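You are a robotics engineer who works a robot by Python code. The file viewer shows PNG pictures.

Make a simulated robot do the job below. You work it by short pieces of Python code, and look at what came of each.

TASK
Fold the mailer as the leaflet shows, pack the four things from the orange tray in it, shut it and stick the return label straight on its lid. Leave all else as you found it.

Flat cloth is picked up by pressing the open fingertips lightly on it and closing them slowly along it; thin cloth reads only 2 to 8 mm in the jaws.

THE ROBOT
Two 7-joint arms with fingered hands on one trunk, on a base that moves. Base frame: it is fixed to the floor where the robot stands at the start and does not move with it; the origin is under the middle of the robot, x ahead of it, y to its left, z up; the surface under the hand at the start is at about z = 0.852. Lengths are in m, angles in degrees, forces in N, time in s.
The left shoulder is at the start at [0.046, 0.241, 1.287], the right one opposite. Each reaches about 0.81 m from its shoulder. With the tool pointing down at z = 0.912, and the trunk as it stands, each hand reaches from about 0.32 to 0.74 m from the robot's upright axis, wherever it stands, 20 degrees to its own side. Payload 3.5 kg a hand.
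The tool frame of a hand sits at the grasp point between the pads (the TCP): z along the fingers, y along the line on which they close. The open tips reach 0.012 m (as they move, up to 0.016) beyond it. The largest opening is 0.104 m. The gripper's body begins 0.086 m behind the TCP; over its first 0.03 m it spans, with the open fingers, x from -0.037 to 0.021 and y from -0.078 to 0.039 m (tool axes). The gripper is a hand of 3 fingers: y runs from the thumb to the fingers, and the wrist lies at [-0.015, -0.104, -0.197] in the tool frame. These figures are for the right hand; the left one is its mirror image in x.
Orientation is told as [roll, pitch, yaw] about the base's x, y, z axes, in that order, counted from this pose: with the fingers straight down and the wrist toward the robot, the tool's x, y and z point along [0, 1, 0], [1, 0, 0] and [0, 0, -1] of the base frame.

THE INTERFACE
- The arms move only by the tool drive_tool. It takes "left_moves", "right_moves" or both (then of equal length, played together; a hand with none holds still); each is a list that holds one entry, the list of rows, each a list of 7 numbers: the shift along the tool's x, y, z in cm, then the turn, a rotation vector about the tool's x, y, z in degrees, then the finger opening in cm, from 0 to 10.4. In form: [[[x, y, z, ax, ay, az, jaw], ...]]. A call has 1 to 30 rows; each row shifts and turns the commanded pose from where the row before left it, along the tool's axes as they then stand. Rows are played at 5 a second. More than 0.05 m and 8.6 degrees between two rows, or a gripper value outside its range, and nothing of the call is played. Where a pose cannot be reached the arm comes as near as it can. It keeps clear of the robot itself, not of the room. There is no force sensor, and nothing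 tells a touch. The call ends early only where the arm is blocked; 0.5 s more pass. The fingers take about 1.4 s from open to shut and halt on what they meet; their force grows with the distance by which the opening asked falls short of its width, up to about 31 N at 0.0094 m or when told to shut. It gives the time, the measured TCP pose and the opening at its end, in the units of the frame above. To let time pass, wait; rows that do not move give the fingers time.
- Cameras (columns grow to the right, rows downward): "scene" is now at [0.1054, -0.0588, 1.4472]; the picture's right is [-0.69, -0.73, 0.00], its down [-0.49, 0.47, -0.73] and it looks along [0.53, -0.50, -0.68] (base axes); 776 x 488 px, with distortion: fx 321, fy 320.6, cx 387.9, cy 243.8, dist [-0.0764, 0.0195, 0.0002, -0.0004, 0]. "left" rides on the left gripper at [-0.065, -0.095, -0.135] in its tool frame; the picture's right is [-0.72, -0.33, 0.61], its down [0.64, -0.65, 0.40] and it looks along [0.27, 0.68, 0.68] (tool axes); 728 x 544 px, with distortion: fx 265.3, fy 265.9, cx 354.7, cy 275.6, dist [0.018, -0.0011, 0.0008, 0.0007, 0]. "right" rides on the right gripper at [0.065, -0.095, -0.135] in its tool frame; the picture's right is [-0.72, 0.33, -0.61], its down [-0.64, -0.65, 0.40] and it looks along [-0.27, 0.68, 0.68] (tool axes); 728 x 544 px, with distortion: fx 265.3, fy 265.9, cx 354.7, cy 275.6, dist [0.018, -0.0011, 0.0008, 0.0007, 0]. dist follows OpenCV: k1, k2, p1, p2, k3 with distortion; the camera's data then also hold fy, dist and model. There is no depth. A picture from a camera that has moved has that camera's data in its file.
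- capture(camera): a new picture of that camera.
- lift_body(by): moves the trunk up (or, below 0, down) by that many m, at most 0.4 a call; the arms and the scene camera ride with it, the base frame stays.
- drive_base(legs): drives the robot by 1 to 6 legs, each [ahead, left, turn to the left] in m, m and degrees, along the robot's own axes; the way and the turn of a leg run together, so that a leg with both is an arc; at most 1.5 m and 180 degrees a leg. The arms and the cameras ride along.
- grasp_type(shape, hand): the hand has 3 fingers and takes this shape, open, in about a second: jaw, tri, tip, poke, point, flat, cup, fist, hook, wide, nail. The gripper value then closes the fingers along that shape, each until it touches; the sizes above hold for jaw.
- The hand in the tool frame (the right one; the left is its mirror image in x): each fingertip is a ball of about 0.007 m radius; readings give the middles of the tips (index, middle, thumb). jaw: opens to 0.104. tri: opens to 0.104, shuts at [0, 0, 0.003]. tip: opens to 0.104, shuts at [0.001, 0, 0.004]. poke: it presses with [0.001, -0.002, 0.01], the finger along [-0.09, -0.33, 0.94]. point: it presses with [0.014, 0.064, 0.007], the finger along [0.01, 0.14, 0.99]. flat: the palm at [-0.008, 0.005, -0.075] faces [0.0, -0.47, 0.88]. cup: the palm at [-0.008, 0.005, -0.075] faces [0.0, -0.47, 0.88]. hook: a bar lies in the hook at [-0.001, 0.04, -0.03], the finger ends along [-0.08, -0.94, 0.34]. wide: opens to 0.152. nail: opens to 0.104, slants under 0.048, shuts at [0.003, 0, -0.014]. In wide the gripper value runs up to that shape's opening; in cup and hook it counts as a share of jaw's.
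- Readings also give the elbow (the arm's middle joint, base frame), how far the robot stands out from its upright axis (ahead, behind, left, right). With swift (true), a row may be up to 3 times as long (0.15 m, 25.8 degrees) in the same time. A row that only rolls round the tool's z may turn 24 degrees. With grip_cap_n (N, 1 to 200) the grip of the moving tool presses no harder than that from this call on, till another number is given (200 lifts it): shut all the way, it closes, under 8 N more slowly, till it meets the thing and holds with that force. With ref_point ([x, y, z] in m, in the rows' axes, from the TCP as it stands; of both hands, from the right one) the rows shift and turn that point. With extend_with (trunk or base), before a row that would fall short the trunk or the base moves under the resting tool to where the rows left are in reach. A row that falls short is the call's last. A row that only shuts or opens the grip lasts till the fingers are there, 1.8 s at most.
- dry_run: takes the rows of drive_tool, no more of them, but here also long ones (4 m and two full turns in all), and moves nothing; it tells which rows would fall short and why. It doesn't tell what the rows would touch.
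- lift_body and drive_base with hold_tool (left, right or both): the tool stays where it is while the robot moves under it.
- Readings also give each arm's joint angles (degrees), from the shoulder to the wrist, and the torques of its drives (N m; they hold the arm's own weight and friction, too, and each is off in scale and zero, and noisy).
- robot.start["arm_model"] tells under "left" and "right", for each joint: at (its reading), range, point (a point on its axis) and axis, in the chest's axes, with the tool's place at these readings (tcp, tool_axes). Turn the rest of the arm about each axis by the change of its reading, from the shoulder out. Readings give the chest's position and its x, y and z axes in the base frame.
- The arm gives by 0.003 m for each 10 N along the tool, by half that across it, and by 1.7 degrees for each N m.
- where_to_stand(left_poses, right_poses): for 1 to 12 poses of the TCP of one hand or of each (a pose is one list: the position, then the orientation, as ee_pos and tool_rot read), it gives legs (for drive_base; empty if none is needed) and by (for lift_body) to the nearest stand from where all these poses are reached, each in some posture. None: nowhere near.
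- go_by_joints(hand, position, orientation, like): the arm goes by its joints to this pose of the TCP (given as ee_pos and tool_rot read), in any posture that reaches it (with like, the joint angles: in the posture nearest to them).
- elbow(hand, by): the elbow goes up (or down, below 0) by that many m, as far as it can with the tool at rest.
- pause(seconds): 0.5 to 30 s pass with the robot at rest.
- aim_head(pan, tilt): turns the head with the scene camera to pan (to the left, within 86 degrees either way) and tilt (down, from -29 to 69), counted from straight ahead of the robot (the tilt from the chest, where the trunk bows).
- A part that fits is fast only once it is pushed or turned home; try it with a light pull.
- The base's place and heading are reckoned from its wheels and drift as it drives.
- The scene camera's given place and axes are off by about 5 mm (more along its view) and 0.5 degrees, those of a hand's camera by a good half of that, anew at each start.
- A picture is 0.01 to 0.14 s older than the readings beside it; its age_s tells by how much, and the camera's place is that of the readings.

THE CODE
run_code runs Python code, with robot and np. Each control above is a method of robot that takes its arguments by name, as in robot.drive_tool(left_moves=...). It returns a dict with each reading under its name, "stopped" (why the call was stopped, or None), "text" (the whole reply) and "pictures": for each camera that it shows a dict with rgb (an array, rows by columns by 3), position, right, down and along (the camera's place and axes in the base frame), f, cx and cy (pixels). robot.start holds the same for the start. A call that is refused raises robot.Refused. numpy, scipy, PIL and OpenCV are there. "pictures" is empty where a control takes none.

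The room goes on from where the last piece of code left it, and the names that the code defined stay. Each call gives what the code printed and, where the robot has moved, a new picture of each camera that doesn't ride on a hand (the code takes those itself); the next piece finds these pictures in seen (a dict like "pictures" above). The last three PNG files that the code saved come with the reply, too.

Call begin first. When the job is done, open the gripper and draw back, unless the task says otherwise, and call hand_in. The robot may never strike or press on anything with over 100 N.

Request:
begin()

```text
The code runs in /workdir/runs/start0.
time_s: 0.0
left_ee_pos: [0.5494, -0.0061, 1.228]
left_tool_rot: [0.0, -0.1, 0.0]
left_finger_gap: 0.1035
left_shape: jaw
left_fingertips: [[-0.0056, 0.0578, 0.0027], [0.0107, 0.0587, 0.003], [-0.001, -0.059, 0.002]]
left_joint angles: [78.3, -9.2, -35.6, 79.8, 15.9, -114.7, 40.8]
left_joint torques: [14.45, -1.67, 2.78, 3.52, -0.36, 0.33, -0.07]
left_elbow: [0.3367, 0.1773, 1.23]
right_ee_pos: [0.3127, -0.4034, 1.1191]
right_tool_rot: [0.0, -0.1, 0.1]
right_finger_gap: 0.1038
right_shape: jaw
right_fingertips: [[0.0057, 0.0583, 0.0029], [-0.0109, 0.0591, 0.0042], [0.0003, -0.0587, 0.0018]]
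right_joint angles: [14.3, 146.3, -42.0, 142.4, 41.4, -5.8, 87.0]
right_joint torques: [4.36, 4.61, 3.9, -2.91, 0.04, 0.11, 0.03]
right_elbow: [0.0243, -0.4226, 1.5261]
trunk travel left (down, up): [-0.382, 0.372]
robot x, y, heading: [0.0013, 0.0006, -0.0]
stands out: [0.626, 0.24, 0.301, 0.498]
chest position: [0.0268, 0.0002, 1.2883]
chest axes: [[0.9975, 0.0, -0.071], [0.0, 1.0, 0.0], [0.071, 0.0, 0.9975]]
head pan, tilt: [-43.3, 42.7]
at 0 s; pictures: scene
```

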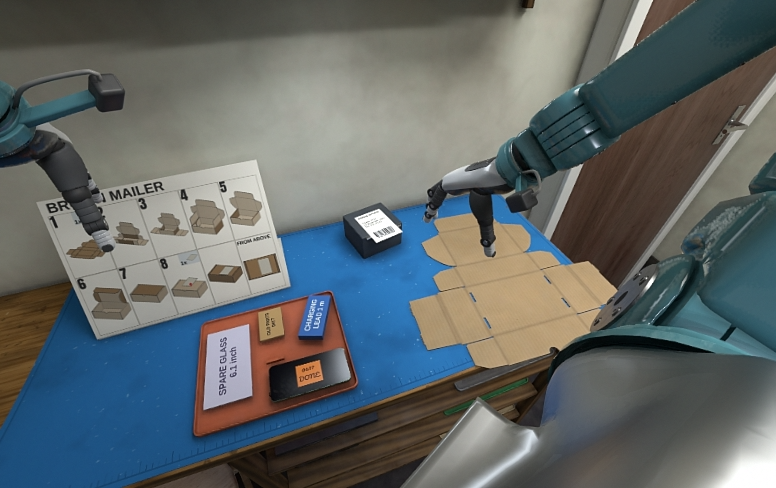

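```python
from PIL import Image
import cv2
print(robot.start.keys())
print(robot.start['arm_model'])
def save(p,name,scale=1,box=None):
    im=Image.fromarray(p['rgb'] if isinstance(p,dict) else p)
    if box: im=im.crop(box)
    if scale!=1: im=im.resize((int(im.width*scale),int(im.height*scale)),Image.LANCZOS)
    im.save(name)
L=robot.capture(camera='left'); R=robot.capture(camera='right')
print(L.keys(), {k:v for k,v in L['pictures']['left'].items() if k!='rgb'})
save(L['pictures']['left'],'l.png',1.5);save(R['pictures']['right'],'r.png',1.5)
save(robot.start['pictures']['scene'],'s.png',4,(20,140,320,350))
```

```text
dict_keys(['stopped', 'text', 'time_s', 'left_ee_pos', 'left_tool_rot', 'left_finger_gap', 'left_shape', 'left_fingertips', 'left_joint angles', 'left_joint torques', 'left_elbow', 'right_ee_pos', 'right_tool_rot', 'right_finger_gap', 'right_shape', 'right_fingertips', 'right_joint angles', 'right_joint torques', 'right_elbow', 'trunk travel left (down, up)', 'robot x, y, heading', 'stands out', 'chest position', 'chest axes', 'head pan, tilt', 'pictures', 'arm_model'])
{'left': {'at': [78.35, -9.15, -35.56, 79.78, 15.88, -114.71, 40.77], 'range': [[-66.0, 170.0], [-23.0, 147.0], [-147.0, 147.0], [2.0, 144.0], [-164.0, 164.0], [-115.0, 115.0], [-172.0, 172.0]], 'point': [[0.02, 0.1735, 0.0], [0.02, 0.2405, 0.0], [0.1075, 0.2261, -0.018], [0.3137, 0.1761, -0.0367], [0.3624, 0.1216, 0.0218], [0.4086, 0.0093, 0.1671], [0.4448, 0.0093, 0.1256]], 'axis': [[0.0, -1.0, 0.0], [0.2019, 0.0, 0.9794], [-0.9669, 0.159, 0.1994], [-0.2442, -0.8031, -0.5435], [-0.244, 0.5933, -0.7671], [-0.4917, -0.7575, -0.4294], [-0.6573, -0.0005, 0.7536]], 'slides': [False, False, False, False, False, False, False], 'tcp': [0.5269, -0.0057, -0.0222], 'tool_axes': [[-0.0005, 1.0,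 0.0003], [0.9974, 0.0005, 0.0715], [0.0715, 0.0003, -0.9974]]}, 'right': {'at': [14.27, 146.26, -42.01, 142.41, 41.36, -5.76, 87.0], 'range': [[-66.0, 170.0], [-23.0, 147.0], [-147.0, 147.0], [2.0, 144.0], [-164.0, 164.0], [-115.0, 115.0], [-172.0, 172.0]], 'point': [[0.02, -0.1735, 0.0], [0.02, -0.2405, 0.0], [0.0015, -0.2908, 0.0729], [-0.0185, -0.424, 0.238], [0.055, -0.4375, 0.1815], [0.1795, -0.4184, 0.0402], [0.2156, -0.4184, -0.0013]], 'axis': [[0.0, -1.0, 0.0], [-0.9692, 0.0, -0.2465], [-0.2049, -0.5555, 0.8059], [0.5468, 0.6179, 0.565], [0.6576, 0.1007, -0.7466], [0.7529, -0.0516, 0.6561], [0.657, 0.0005, -0.7539]], 'slides': [False, False, False, False, False, False, False], 'tcp': [0.2976, -0.4032, -0.1491], 'tool_axes': [[-0.0009, 1.0, -0.0001], [0.9975, 0.0009, 0.071], [0.071, 0.0, -0.9975]]}}
dict_keys(['stopped', 'text', 'taken', 'pictures']) {'position': array([ 0.4561, -0.0716,  1.3633]), 'right': array([-0.3254, -0.7186, -0.6145]), 'down': array([-0.6535,  0.6406, -0.4031]), 'along': array([ 0.6833,  0.2704, -0.6782]), 'f': 265.3, 'cx': 354.7, 'cy': 275.6, 'fy': 265.9, 'dist': array([ 0.018 , -0.0011,  0.0008,  0.0007,  0.    ]), 'model': 'radial', 'age_s': 0.039}
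at 0 s; pictures: l.png, r.png, s.png
```

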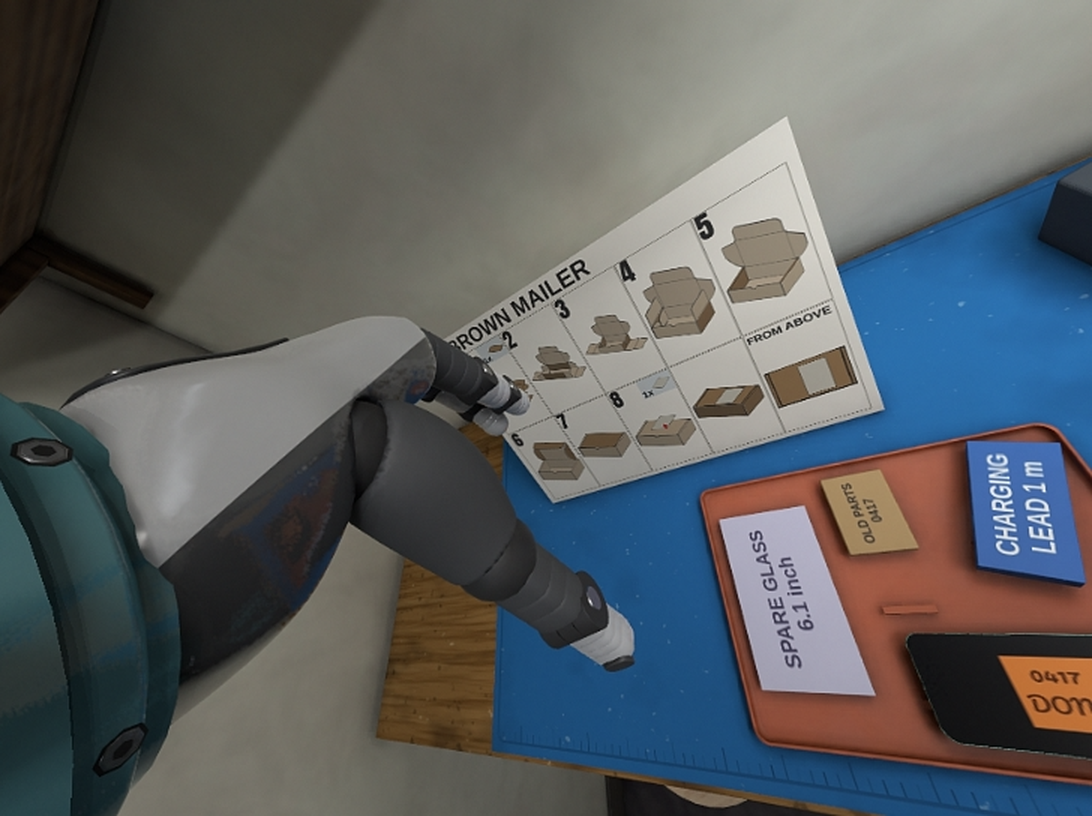

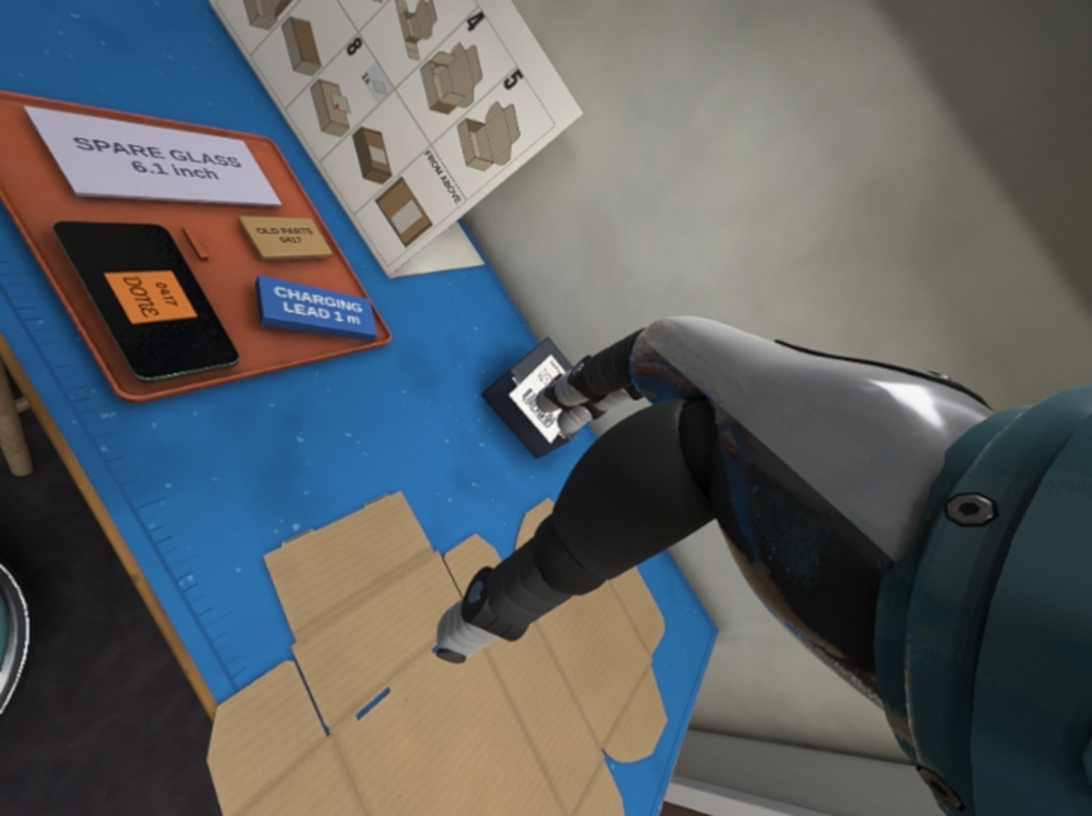

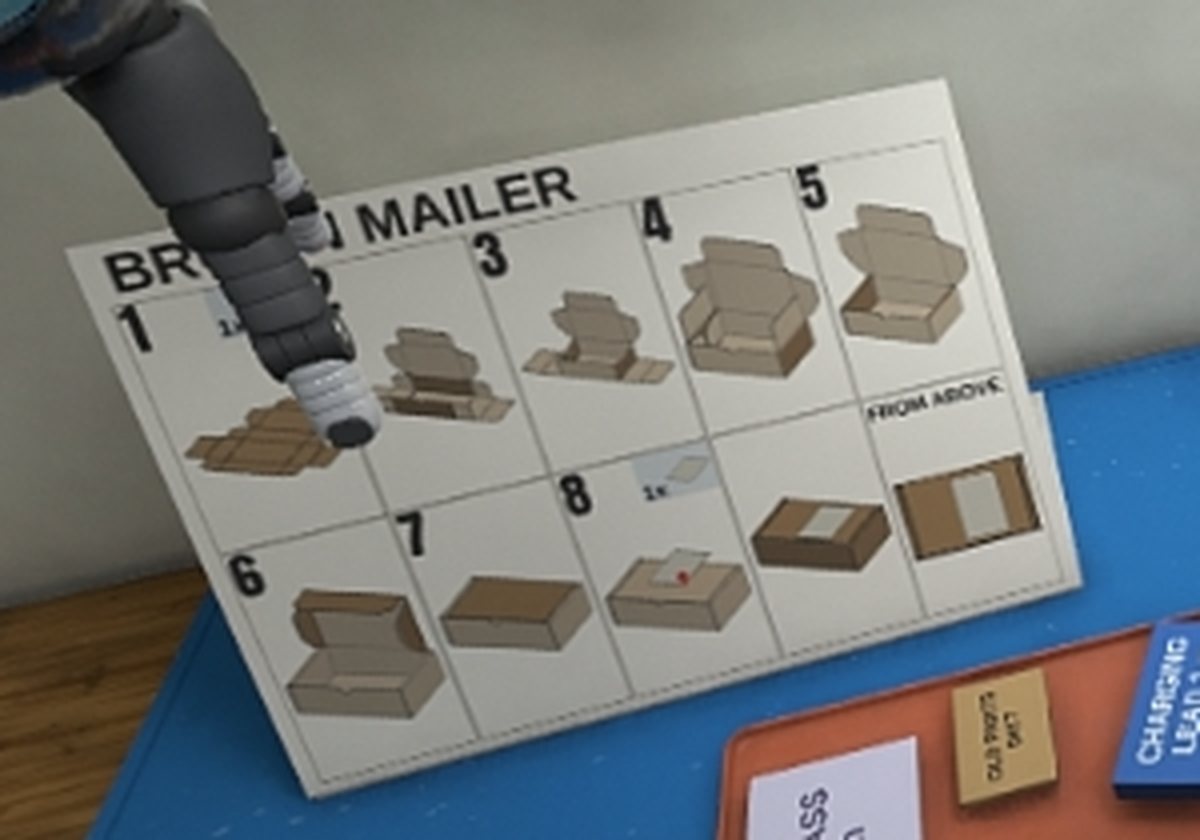

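```python
from scipy.spatial.transform import Rotation as Rot
from PIL import ImageDraw
np.set_printoptions(precision=4,suppress=True,linewidth=160)
R0=np.array([[0,1,0],[1,0,0],[0,0,-1.]]).T
def rpy2R(r): return Rot.from_euler('xyz',r,degrees=True).as_matrix()@R0
def R2rpy(R): return Rot.from_matrix(R@R0.T).as_euler('xyz',degrees=True)
def Kd(p):
    K=np.array([[p['f'],0,p['cx']],[0,p.get('fy',p['f']),p['cy']],[0,0,1.]]); return K,np.array(p.get('dist',np.zeros(5)),float)
def Rc(p):
    M=np.array([p['right'],p['down'],p['along']],float); u,s,vt=np.linalg.svd(M); return u@vt
def proj(p,X):
    X=np.asarray(X,float); sh=X.shape[:-1]; X=X.reshape(-1,3)
    c=(X-np.array(p['position']))@Rc(p).T
    K,d=Kd(p); z=np.maximum(c[:,2],1e-4); x=c[:,0]/z;y=c[:,1]/z; r2=x*x+y*y
    k=1+d[0]*r2+d[1]*r2*r2+d[4]*r2**3
    xd=x*k+2*d[2]*x*y+d[3]*(r2+2*x*x); yd=y*k+d[2]*(r2+2*y*y)+2*d[3]*x*y
    uv=np.stack([K[0,0]*xd+K[0,2],K[1,1]*yd+K[1,2]],1); uv[(c[:,2]<1e-3)|(r2>6)]=-1e4
    return uv.reshape(sh+(2,))
def ray(p,uv):
    K,d=Kd(p); n=cv2.undistortPointsIter(np.array(uv,float).reshape(-1,1,2),K,d,None,None,(3,50,1e-9)).reshape(-1,2)
    v=np.c_[n,np.ones(len(n))]@Rc(p); v/=np.linalg.norm(v,axis=1)[:,None]
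    return v[0] if np.ndim(uv)==1 else v
def onz(p,uv,z):
    v=ray(p,uv); o=np.array(p['position']); return o+v*((z-o[2])/v[...,2])[...,None]
def tri(*obs):
    A=np.zeros((3,3));b=np.zeros(3)
    for p,uv in obs:
        v=ray(p,uv);M=np.eye(3)-np.outer(v,v);A+=M;b+=M@np.array(p['position'])
    X=np.linalg.solve(A,b); return X,[np.round(proj(p,X)-uv,1) for p,uv in obs]
def ortho(p,z,xr,yr,res=0.001,name=None,grid=0.05):
    xs=np.arange(xr[1],xr[0],-res); ys=np.arange(yr[1],yr[0],-res)
    Y,X=np.meshgrid(ys,xs); uv=proj(p,np.stack([X,Y,np.full_like(X,z)],-1)).astype(np.float32)
    im=Image.fromarray(cv2.remap(p['rgb'],uv[...,0],uv[...,1],cv2.INTER_CUBIC))
    if grid:
        d=ImageDraw.Draw(im,'RGBA')
        for x in np.arange(np.ceil(xr[0]/grid)*grid,xr[1],grid):
            r=(xr[1]-x)/res; d.line([(0,r),(im.width,r)],fill=(255,255,0,70)); d.text((2,r),'%.2f'%x,fill=(255,255,0))
        for y in np.arange(np.ceil(yr[0]/grid)*grid,yr[1],grid):
            c=(yr[1]-y)/res; d.line([(c,0),(c,im.height)],fill=(255,255,0,70)); d.text((c+2,2),'%.2f'%y,fill=(255,255,0))
    if name: im.save(name)
    return im
S0=robot.start['pictures']['scene']; L0=L['pictures']['left']; R0p=R['pictures']['right']
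ortho(S0,0.852,(0.1,0.9),(-0.85,0.4),0.001,'o.png')
ortho(R0p,0.852,(0.1,0.9),(-0.85,0.4),0.001,'o2.png')
```

```text
at 0 s; pictures: o.png, o2.png
```

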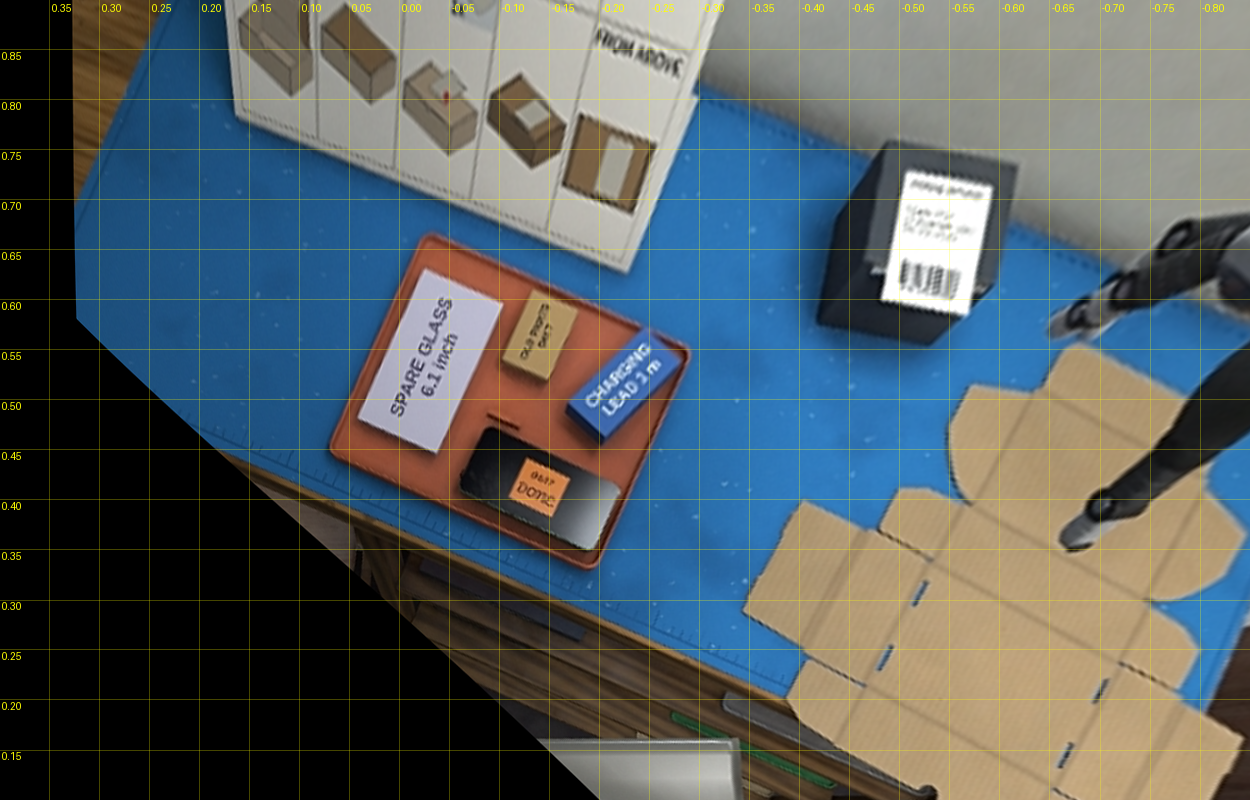

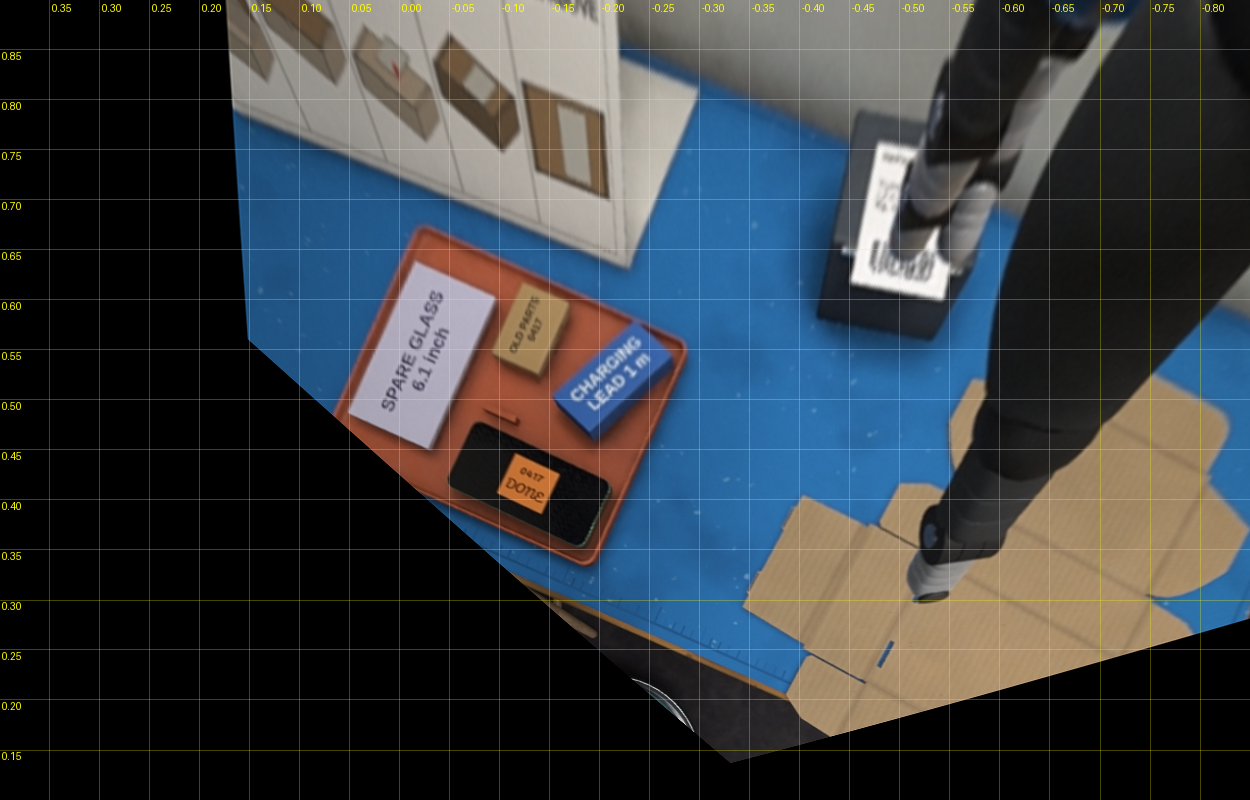

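```python
r=robot.aim_head(pan=-20,tilt=10); save(r['pictures']['scene'],'a.png',1.3); Sa=r['pictures']['scene']
r=robot.aim_head(pan=-80,tilt=45); save(r['pictures']['scene'],'b.png',1.3); Sb=r['pictures']['scene']
r=robot.aim_head(pan=-10,tilt=65); save(r['pictures']['scene'],'c.png',1.3); Sc=r['pictures']['scene']
r=robot.aim_head(pan=-10,tilt=30)
print(r['text'])
```

```text
Traceback (most recent call last):
  File "code3", line 2, in <module>
    r=robot.aim_head(pan=-20,tilt=10); save(r['pictures']['scene'],'a.png',1.3); Sa=r['pictures']['scene']
                                            ~~~~~~~~~~~~~^^^^^^^^^
KeyError: 'scene'
at 1 s; pictures: scene
```

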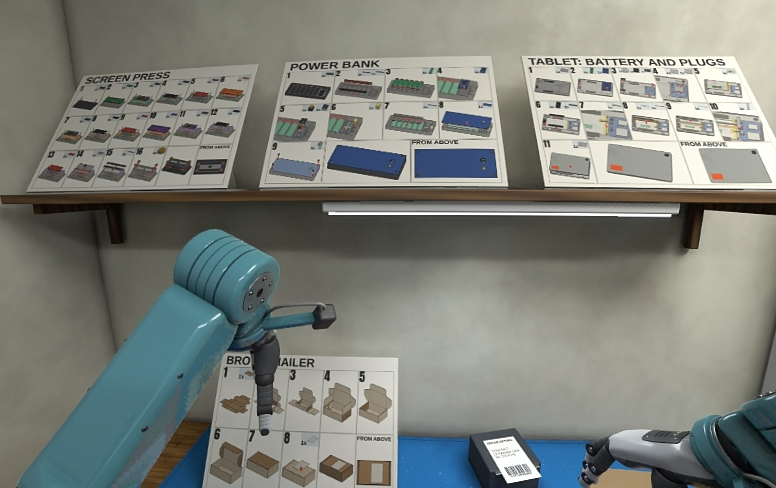

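```python
def cap(c): return robot.capture(camera=c)['pictures'][c]
Sa=seen['scene']
r=robot.aim_head(pan=-80,tilt=45); Sb=cap('scene'); save(Sb,'b.png',1.3)
r=robot.aim_head(pan=-30,tilt=68); Sc=cap('scene'); save(Sc,'c.png',1.3)
r=robot.aim_head(pan=60,tilt=45); Sd=cap('scene'); save(Sd,'d.png',1.3)
r=robot.aim_head(pan=-10,tilt=30)
print(r['text'])
```

```text
time_s: 8.5
left_ee_pos: [0.5494, -0.0061, 1.228]
left_tool_rot: [0.0, -0.1, 0.0]
left_finger_gap: 0.1035
left_shape: jaw
left_fingertips: [[-0.0056, 0.0578, 0.0027], [0.0107, 0.0587, 0.003], [-0.001, -0.059, 0.002]]
left_joint angles: [78.3, -9.2, -35.6, 79.8, 15.9, -114.7, 40.8]
left_joint torques: [14.78, -1.15, 3.26, 3.54, -0.37, 0.36, -0.05]
left_elbow: [0.3367, 0.1773, 1.23]
right_ee_pos: [0.3127, -0.4034, 1.1191]
right_tool_rot: [0.0, -0.1, 0.1]
right_finger_gap: 0.1038
right_shape: jaw
right_fingertips: [[0.0057, 0.0583, 0.0029], [-0.0109, 0.0591, 0.0042], [0.0003, -0.0587, 0.0018]]
right_joint angles: [14.3, 146.3, -42.0, 142.4, 41.4, -5.8, 87.0]
right_joint torques: [4.51, 4.7, 3.92, -2.95, 0.03, 0.12, 0.03]
right_elbow: [0.0243, -0.4226, 1.5261]
trunk travel left (down, up): [-0.382, 0.372]
robot x, y, heading: [0.0013, 0.0006, -0.0]
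stands out: [0.626, 0.24, 0.301, 0.498]
chest position: [0.0268, 0.0002, 1.2883]
chest axes: [[0.9975, 0.0, -0.071], [0.0, 1.0, 0.0], [0.071, 0.0, 0.9975]]
head pan, tilt: [-10.1, 30.0]
at 9 s; pictures: scene, b.png, c.png, d.png
```

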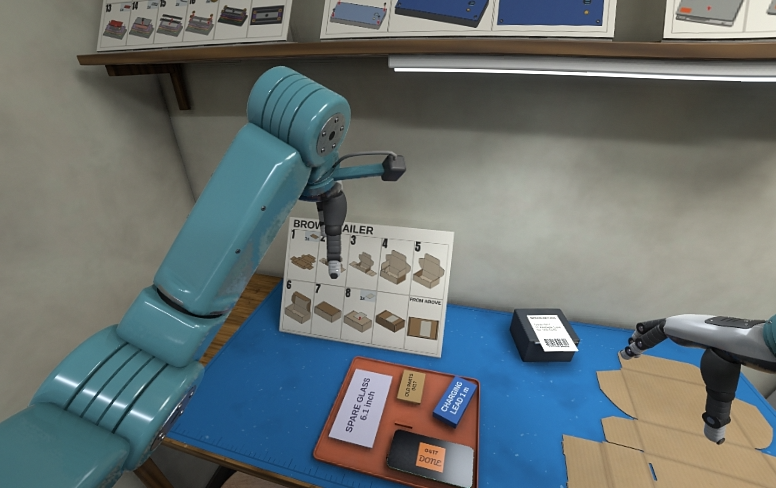

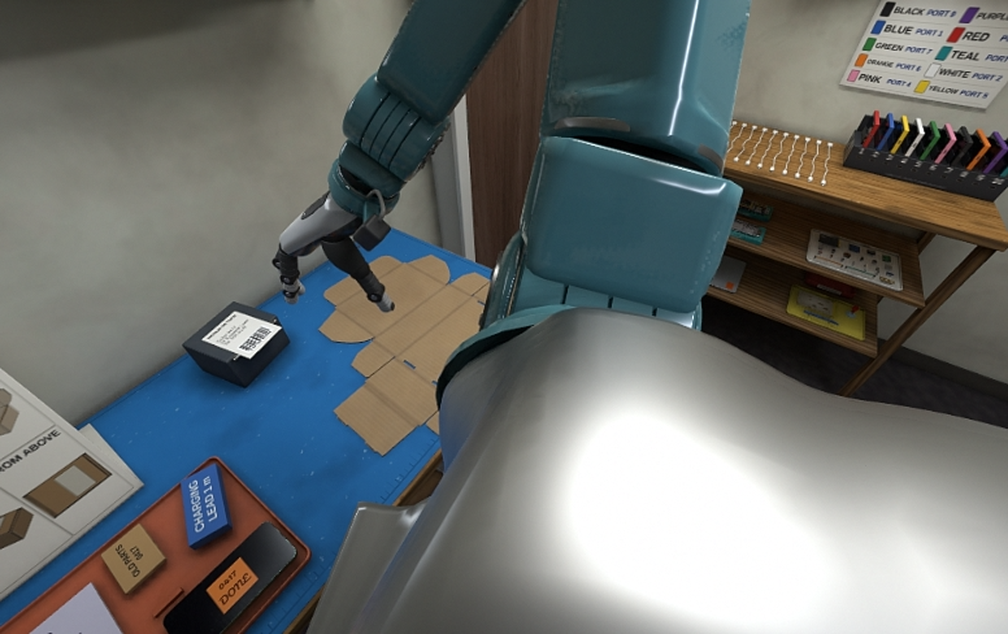

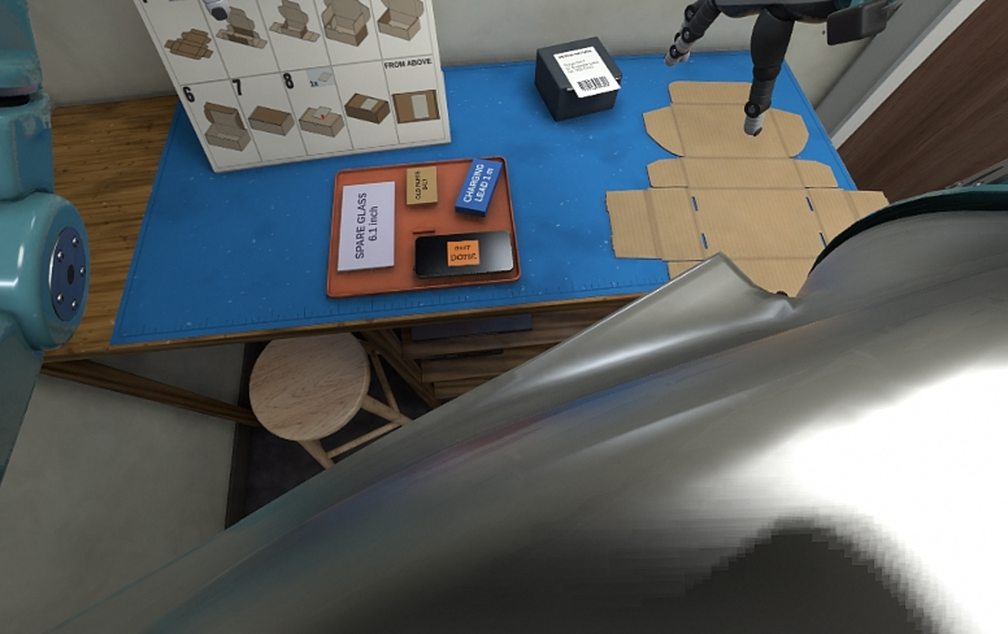

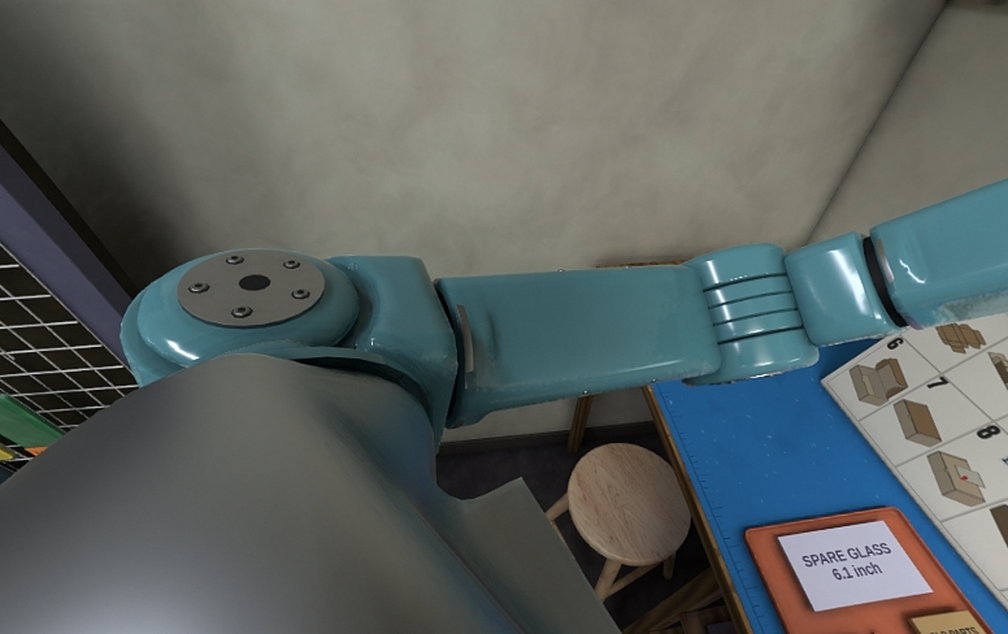

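```python
AM=robot.start['arm_model']
last=r
def meas(h,r=None):
    r=r or last
    return np.array(r[h+'_ee_pos'],float),rpy2R(r[h+'_tool_rot'])
cmd={h:[*meas(h),0.104] for h in('left','right')}
def sync(h=None):
    for k in ([h] if h else ['left','right']): cmd[k][0],cmd[k][1]=meas(k)
def fk(h,q,allp=False):
    m=AM[h]; R=np.eye(3); t=np.zeros(3); pts=[];axs=[]
    for i in range(7):
        a=np.array(m['axis'][i]);a=a/np.linalg.norm(a);p=np.array(m['point'][i])
        pts.append(R@p+t);axs.append(R@a)
        Ri=Rot.from_rotvec(a*np.radians(q[i]-m['at'][i])).as_matrix()
        t=t+R@(p-Ri@p);R=R@Ri
    P=R@np.array(m['tcp'])+t; T=R@np.array(m['tool_axes']).T
    return (P,T,np.array(pts),np.array(axs)) if allp else (P,T)
def chest(r=None):
    r=r or last; return np.array(r['chest position']),np.array(r['chest axes']).T
c,C=chest()
for h in ('left','right'):
    P,T,pts,axs=fk(h,last[h+'_joint angles'],True); print(h,C@P+c,R2rpy(C@T)); print((C@pts.T).T+c)
# leaflet corners
print(tri((S0,(257,160)),(L0,(787/1.5,117/1.5)),(R0p,(582/1.5,114/1.5))))
print(tri((S0,(290.5,286.5)),(L0,(885/1.5,410/1.5)),(R0p,(390/1.5,277/1.5))))
print(tri((S0,(97,339.5)),(L0,(553/1.5,503/1.5))))
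Se=seen['scene']
print(ray(Sa,(388,191)),Sa['position'],ray(Sa,(100,195)),ray(Sa,(700,193)))
print(tri((Sa,(117,243)),(L0,(150/1.5,300/1.5))))
```

```text
left [ 0.5505 -0.0061  1.2283] [ 0.0077  0.0029 -0.0363]
[[0.0467 0.1737 1.2869]
 [0.0467 0.2407 1.2869]
 [0.1327 0.2262 1.2626]
 [0.337  0.176  1.2292]
 [0.3897 0.1214 1.284 ]
 [0.446  0.009  1.4256]
 [0.4792 0.009  1.3816]]
right [ 0.3132 -0.4033  1.1187] [-0.0555 -0.0356 -0.0081]
[[ 0.0467 -0.1733  1.2869]
 [ 0.0467 -0.2403  1.2869]
 [ 0.0334 -0.2905  1.3609]
 [ 0.0251 -0.4236  1.5271]
 [ 0.0944 -0.4372  1.4656]
 [ 0.2087 -0.4182  1.3159]
 [ 0.2418 -0.4183  1.272 ]]
(array([ 0.7648, -0.2835,  1.1146]), [array([-0.8, -0.7]), array([ 1.3, -1. ]), array([-1. ,  0.9])])
(array([ 0.6289, -0.2275,  0.8514]), [array([-0.4, -0.9]), array([ 0.4, -1.7]), array([-2.4,  0.7])])
(array([0.7895, 0.1684, 0.848 ]), [array([-1.2,  0.1]), array([ 0.8, -0.2])])
[ 0.9396 -0.3421 -0.0114] [ 0.1336 -0.033   1.5006] [ 0.9198  0.3921 -0.0112] [ 0.413  -0.9107 -0.0053]
(array([1.1013, 0.3546, 1.3692]), [array([ 1. , -1.4]), array([1.5, 2. ])])
at 9 s; pictures: none, as the robot has not moved
```

```python
from scipy.spatial.transform import Slerp
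def interp(a,b,n):
    pa,Ra,ja=a;pb,Rb,jb=b; w=Rot.from_matrix(Ra.T@Rb).as_rotvec()
    return [[pa+(pb-pa)*k/n,Ra@Rot.from_rotvec(w*k/n).as_matrix(),ja+(jb-ja)*k/n] for k in range(1,n+1)]
def nsteps(a,b,step,ang):
    return max(1,int(np.ceil(max(np.linalg.norm(b[0]-a[0])/step,np.degrees(Rot.from_matrix(a[1].T@b[1]).magnitude())/ang)-1e-6)))
def torows(start,poses):
    rows=[];p,R,_=start
    for q,Q,j in poses:
        rows.append([*(R.T@(q-p)*100),*Rot.from_matrix(R.T@Q).as_rotvec(degrees=True),float(np.clip(j*100,0,15.2))]); p,R=q,Q
    return [[float(x) for x in r] for r in rows]
def fill(prev,w):
    w=list(w)+[None]*(3-len(w))
    R=prev[1] if w[1] is None else (np.array(w[1]) if np.ndim(w[1])==2 else rpy2R(w[1]))
    return [prev[0].copy() if w[0] is None else np.array(w[0],float),R,prev[2] if w[2] is None else w[2]]
def report(hs=('left','right')):
    for h in hs:
        p,R=meas(h); e=(p-cmd[h][0])*1000; a=Rot.from_matrix(R@cmd[h][1].T).as_rotvec(degrees=True)
        print(h,'pos',p,'rpy',last[h+'_tool_rot'],'gap',last[h+'_finger_gap'],'err mm',e.round(1),'deg',a.round(1),'q',last[h+'_joint angles'])
def play(Lp=None,Rp=None,quiet=False,**kw):
    global last
    P={h:p for h,p in(('left',Lp),('right',Rp)) if p}
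    n=max(len(p) for p in P.values())
    for h in P: P[h]=P[h]+[P[h][-1]]*(n-len(P[h]))
    for i in range(0,n,30):
        a={h+'_moves':[torows(cmd[h],P[h][i:i+30])] for h in P}
        last=robot.drive_tool(**a,**kw)
        for h in P: cmd[h]=[x.copy() if hasattr(x,'copy') else x for x in P[h][min(i+30,n)-1]]
        if last['stopped'] or 'short' in last['text']:
            print('STOP',last['stopped'],[l for l in last['text'].split('\n') if not l.startswith(('left_','right_','chest','head','time','trunk','robot x','stands'))]); report(P.keys()); 
            for h in P: sync(h)
            raise RuntimeError('stopped')
    if not quiet: report(P.keys())
    return last
def path(h,wps,step=0.03,ang=6,start=None):
    out=[];prev=start or cmd[h]
    for w in wps:
        b=fill(prev,w); out+=interp(prev,b,nsteps(prev,b,step,ang)); prev=b
    return out
def mv(h,*wps,step=0.03,ang=6,**kw):
    p=path(h,wps,step,ang)
    return play(p,None,**kw) if h=='left' else play(None,p,**kw)
def mv2(lw,rw,step=0.03,ang=6,**kw):
    Lp=[];Rp=[];pl=cmd['left'];pr=cmd['right']
    for a,b in zip(lw,rw):
        a=fill(pl,a);b=fill(pr,b);n=max(nsteps(pl,a,step,ang),nsteps(pr,b,step,ang))
        Lp+=interp(pl,a,n);Rp+=interp(pr,b,n);pl,pr=a,b
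    return play(Lp,Rp,**kw)
def dry(h,*wps):
    p=path(h,wps,0.2,40); r=robot.dry_run(**{h+'_moves':[torows(cmd[h],p)]}); print(r['text']); return r
dry('left',([0.58,0.06,1.08],[0,0,-25]))
mv('left',([0.58,0.06,1.08],[0,0,-25],0.0))
print(last['text'])
L1=cap('left'); save(L1,'l.png',1.5)
```

```text
every row is in reach
left fingertips at the last pose, as now bent (base frame): [[0.63, 0.031, 1.078], [0.638, 0.046, 1.077], [0.526, 0.085, 1.079]]
left pos [0.5792 0.062  1.0804] rpy [-0.3, 0.1, -25.0] gap 0.0248 err mm [-0.8  2.   0.4] deg [-0.2  0.2  0. ] q [67.9, 18.0, -51.7, 86.6, 43.9, -81.8, 25.8]
time_s: 10.2
left_ee_pos: [0.5792, 0.062, 1.0804]
left_tool_rot: [-0.3, 0.1, -25.0]
left_finger_gap: 0.0248
left_shape: jaw
left_fingertips: [[-0.0061, 0.0168, 0.004], [0.0102, 0.0184, 0.0036], [0.0003, -0.0233, 0.0027]]
left_joint angles: [67.9, 18.0, -51.7, 86.6, 43.9, -81.8, 25.8]
left_joint torques: [14.78, 0.09, 5.77, 3.61, -0.2, 0.53, 0.0]
left_elbow: [0.3172, 0.3138, 1.1694]
right_ee_pos: [0.3127, -0.4036, 1.1191]
right_tool_rot: [0.0, -0.1, 0.1]
right_finger_gap: 0.1038
right_shape: jaw
right_fingertips: [[0.0057, 0.0583, 0.0029], [-0.0109, 0.0591, 0.0042], [0.0003, -0.0587, 0.0018]]
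right_joint angles: [14.3, 146.4, -42.0, 142.4, 41.4, -5.7, 87.0]
right_joint torques: [3.77, 4.81, 4.04, -2.86, 0.02, 0.1, 0.02]
right_elbow: [0.0243, -0.4226, 1.5261]
left joints allow a turn about the tool's z of: [80.0, -100.0]
trunk travel left (down, up): [-0.382, 0.372]
robot x, y, heading: [0.0013, 0.0006, -0.0]
stands out: [0.639, 0.24, 0.387, 0.498]
chest position: [0.0268, -0.0, 1.288]
chest axes: [[0.9975, 0.0, -0.0712], [0.0, 1.0, 0.0002], [0.0712, -0.0002, 0.9975]]
head pan, tilt: [-10.1, 30.0]
at 11 s; pictures: scene, l.png
```

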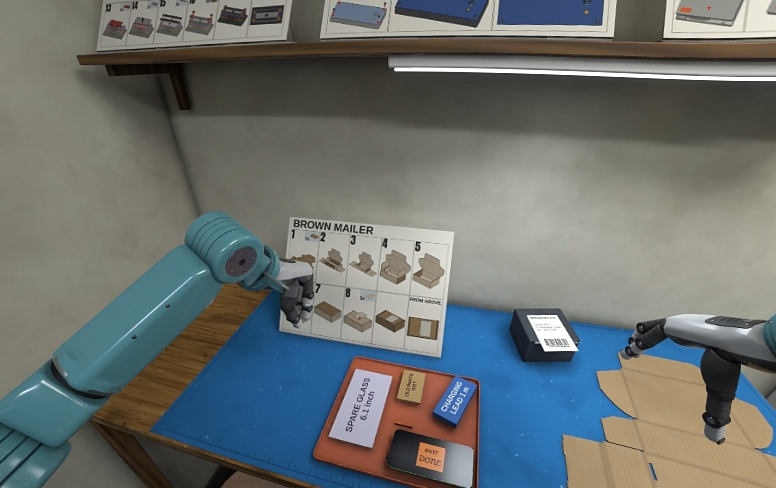

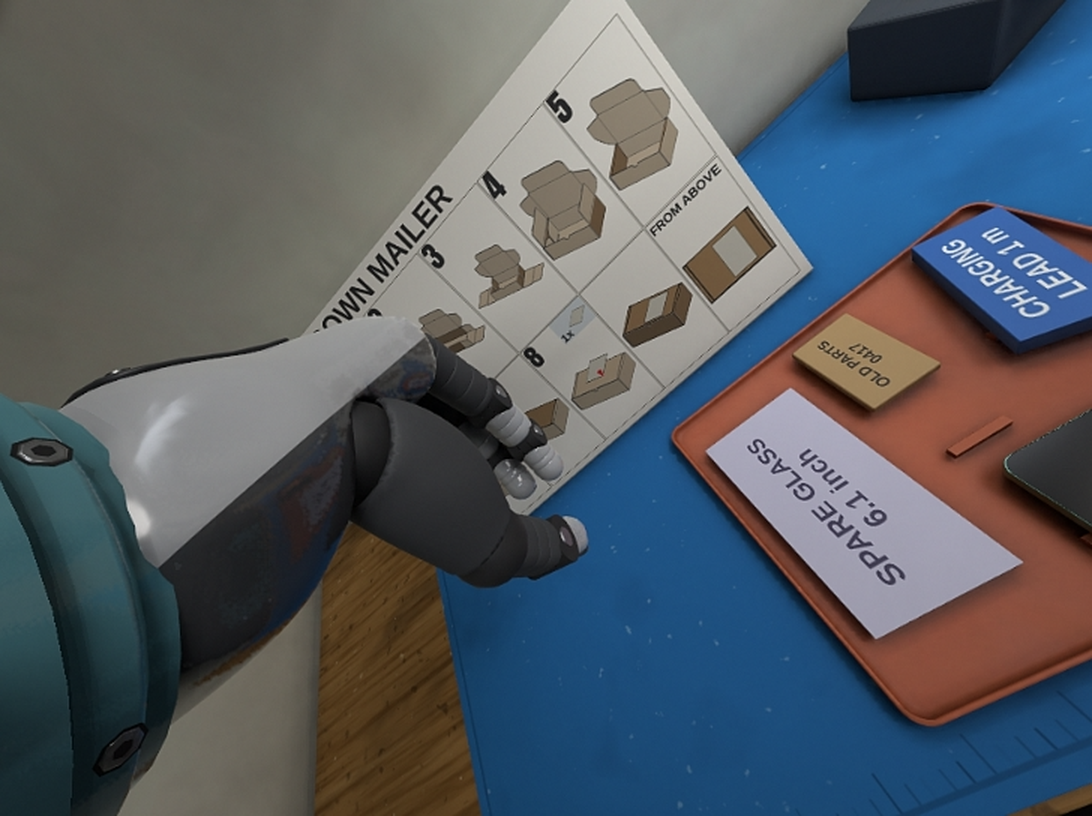

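```python
def rect(p,O,U,V,w,h,res,name=None):
    us=np.arange(0,w,res);vs=np.arange(h,0,-res);A,B=np.meshgrid(us,vs)
    uv=proj(p,np.array(O)+A[...,None]*np.array(U)+B[...,None]*np.array(V)).astype(np.float32)
    im=Image.fromarray(cv2.remap(p['rgb'],uv[...,0],uv[...,1],cv2.INTER_LANCZOS4))
    if name: im.save(name)
    return im
def unit(v): v=np.array(v,float); return v/np.linalg.norm(v)
LO=np.array([0.788,0.168,0.852]);LU=unit(np.array([0.629,-0.2275,0.852])-LO);LV=unit([0.136,-0.056,0.263])
def capavg(c,n=4):
    ps=[cap(c) for _ in range(n)];p=dict(ps[-1]);p['rgb']=np.mean([q['rgb'] for q in ps],0).round().astype(np.uint8);return p
dry('left',([0.75,0.12,1.03],[0,-15,-5]))
mv('left',([0.75,0.12,1.03],[0,-15,-5],0.0))
robot.pause(seconds=0.5)
L2=capavg('left'); save(L2,'l.png',1.5)
rect(L2,LO,LU,LV,0.43,0.30,0.0003,'leaf.png')
```

```text
every row is in reach
left fingertips at the last pose, as now bent (base frame): [[0.756, 0.114, 1.027], [0.761, 0.131, 1.029], [0.737, 0.122, 1.024]]
left pos [0.7499 0.1209 1.0298] rpy [0.0, -14.9, -5.0] gap 0.0 err mm [-0.1  0.9 -0.2] deg [0.  0.1 0. ] q [73.5, 3.8, -49.8, 35.7, 26.6, -44.7, 26.1]
at 13 s; pictures: scene, l.png, leaf.png
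```

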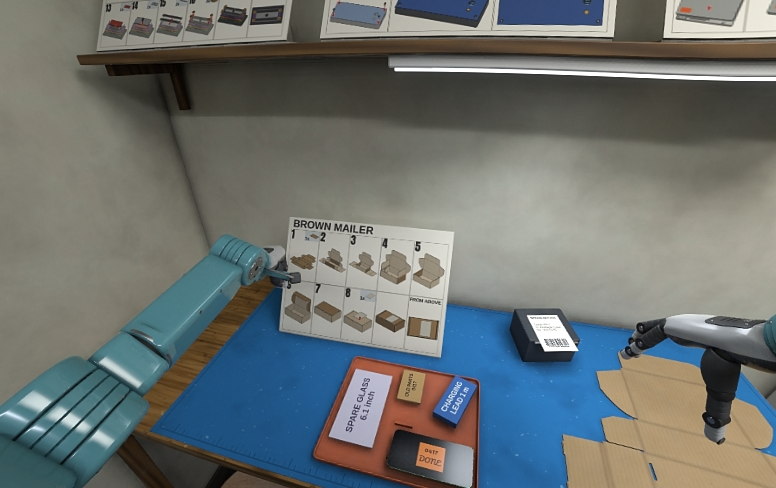

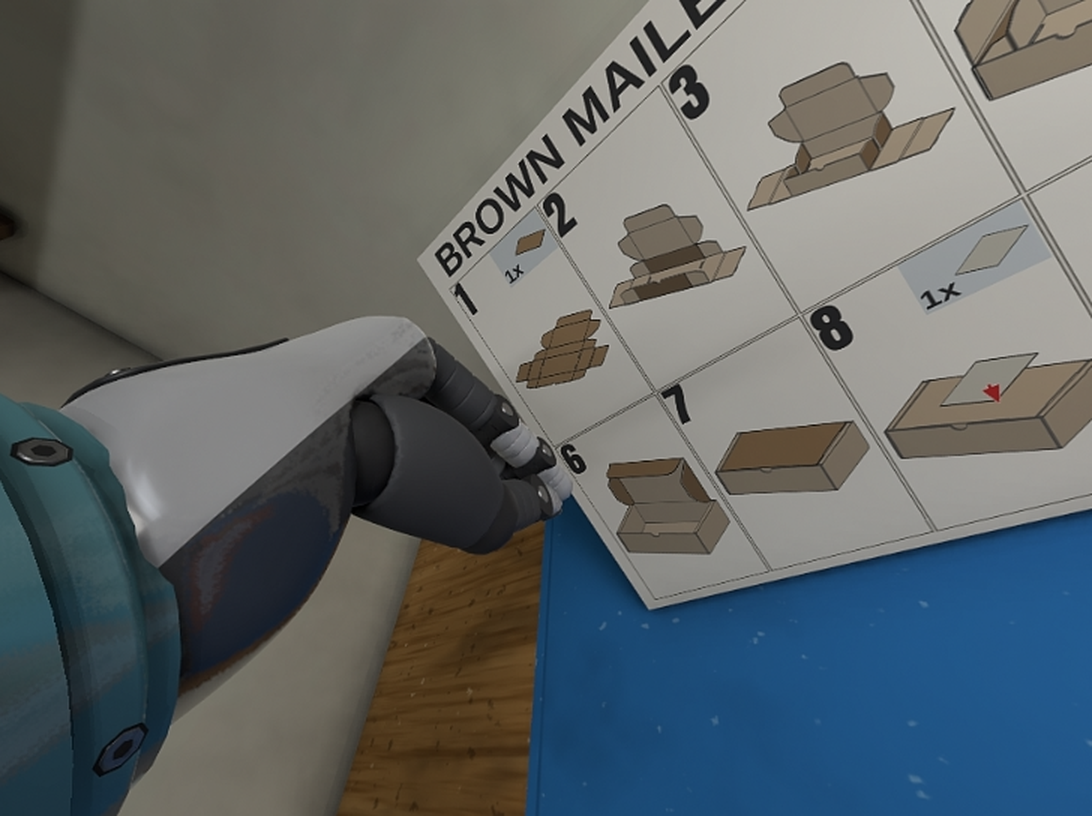

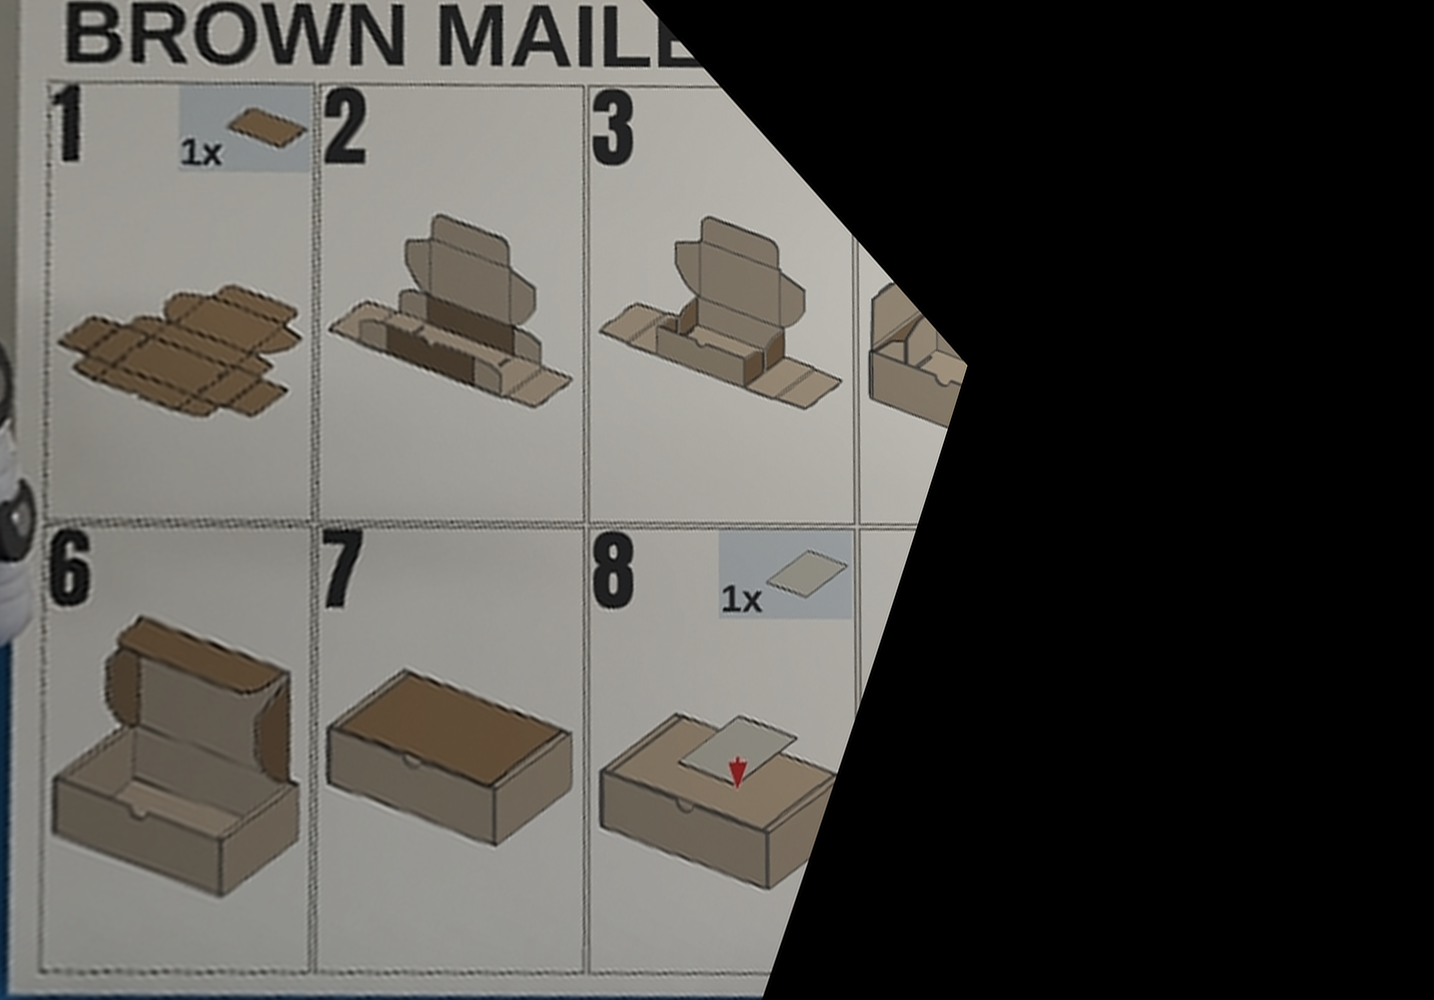

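```python
tg=np.array([0.75,0.12,1.03])+LU*0.19+np.array([-0.01,0,0.01])
dry('left',(tg,[0,-15,-20]))
mv('left',(tg,[0,-15,-20],0.0))
robot.pause(seconds=0.5)
L3=capavg('left')
rect(L3,LO+LU*0.17,LU,LV,0.26,0.28,0.00025,'leaf.png')
```

```text
every row is in reach
left fingertips at the last pose, as now bent (base frame): [[0.67, -0.062, 1.038], [0.674, -0.046, 1.038], [0.669, -0.054, 1.039]]
left pos [ 0.6688 -0.0563  1.0386] rpy [0.2, -15.1, -20.0] gap 0.0 err mm [-0.3 -0.  -1.4] deg [ 0.1 -0.2  0.1] q [71.9, -2.2, -63.9, 53.7, 27.3, -52.1, 37.3]
at 16 s; pictures: scene, leaf.png
```

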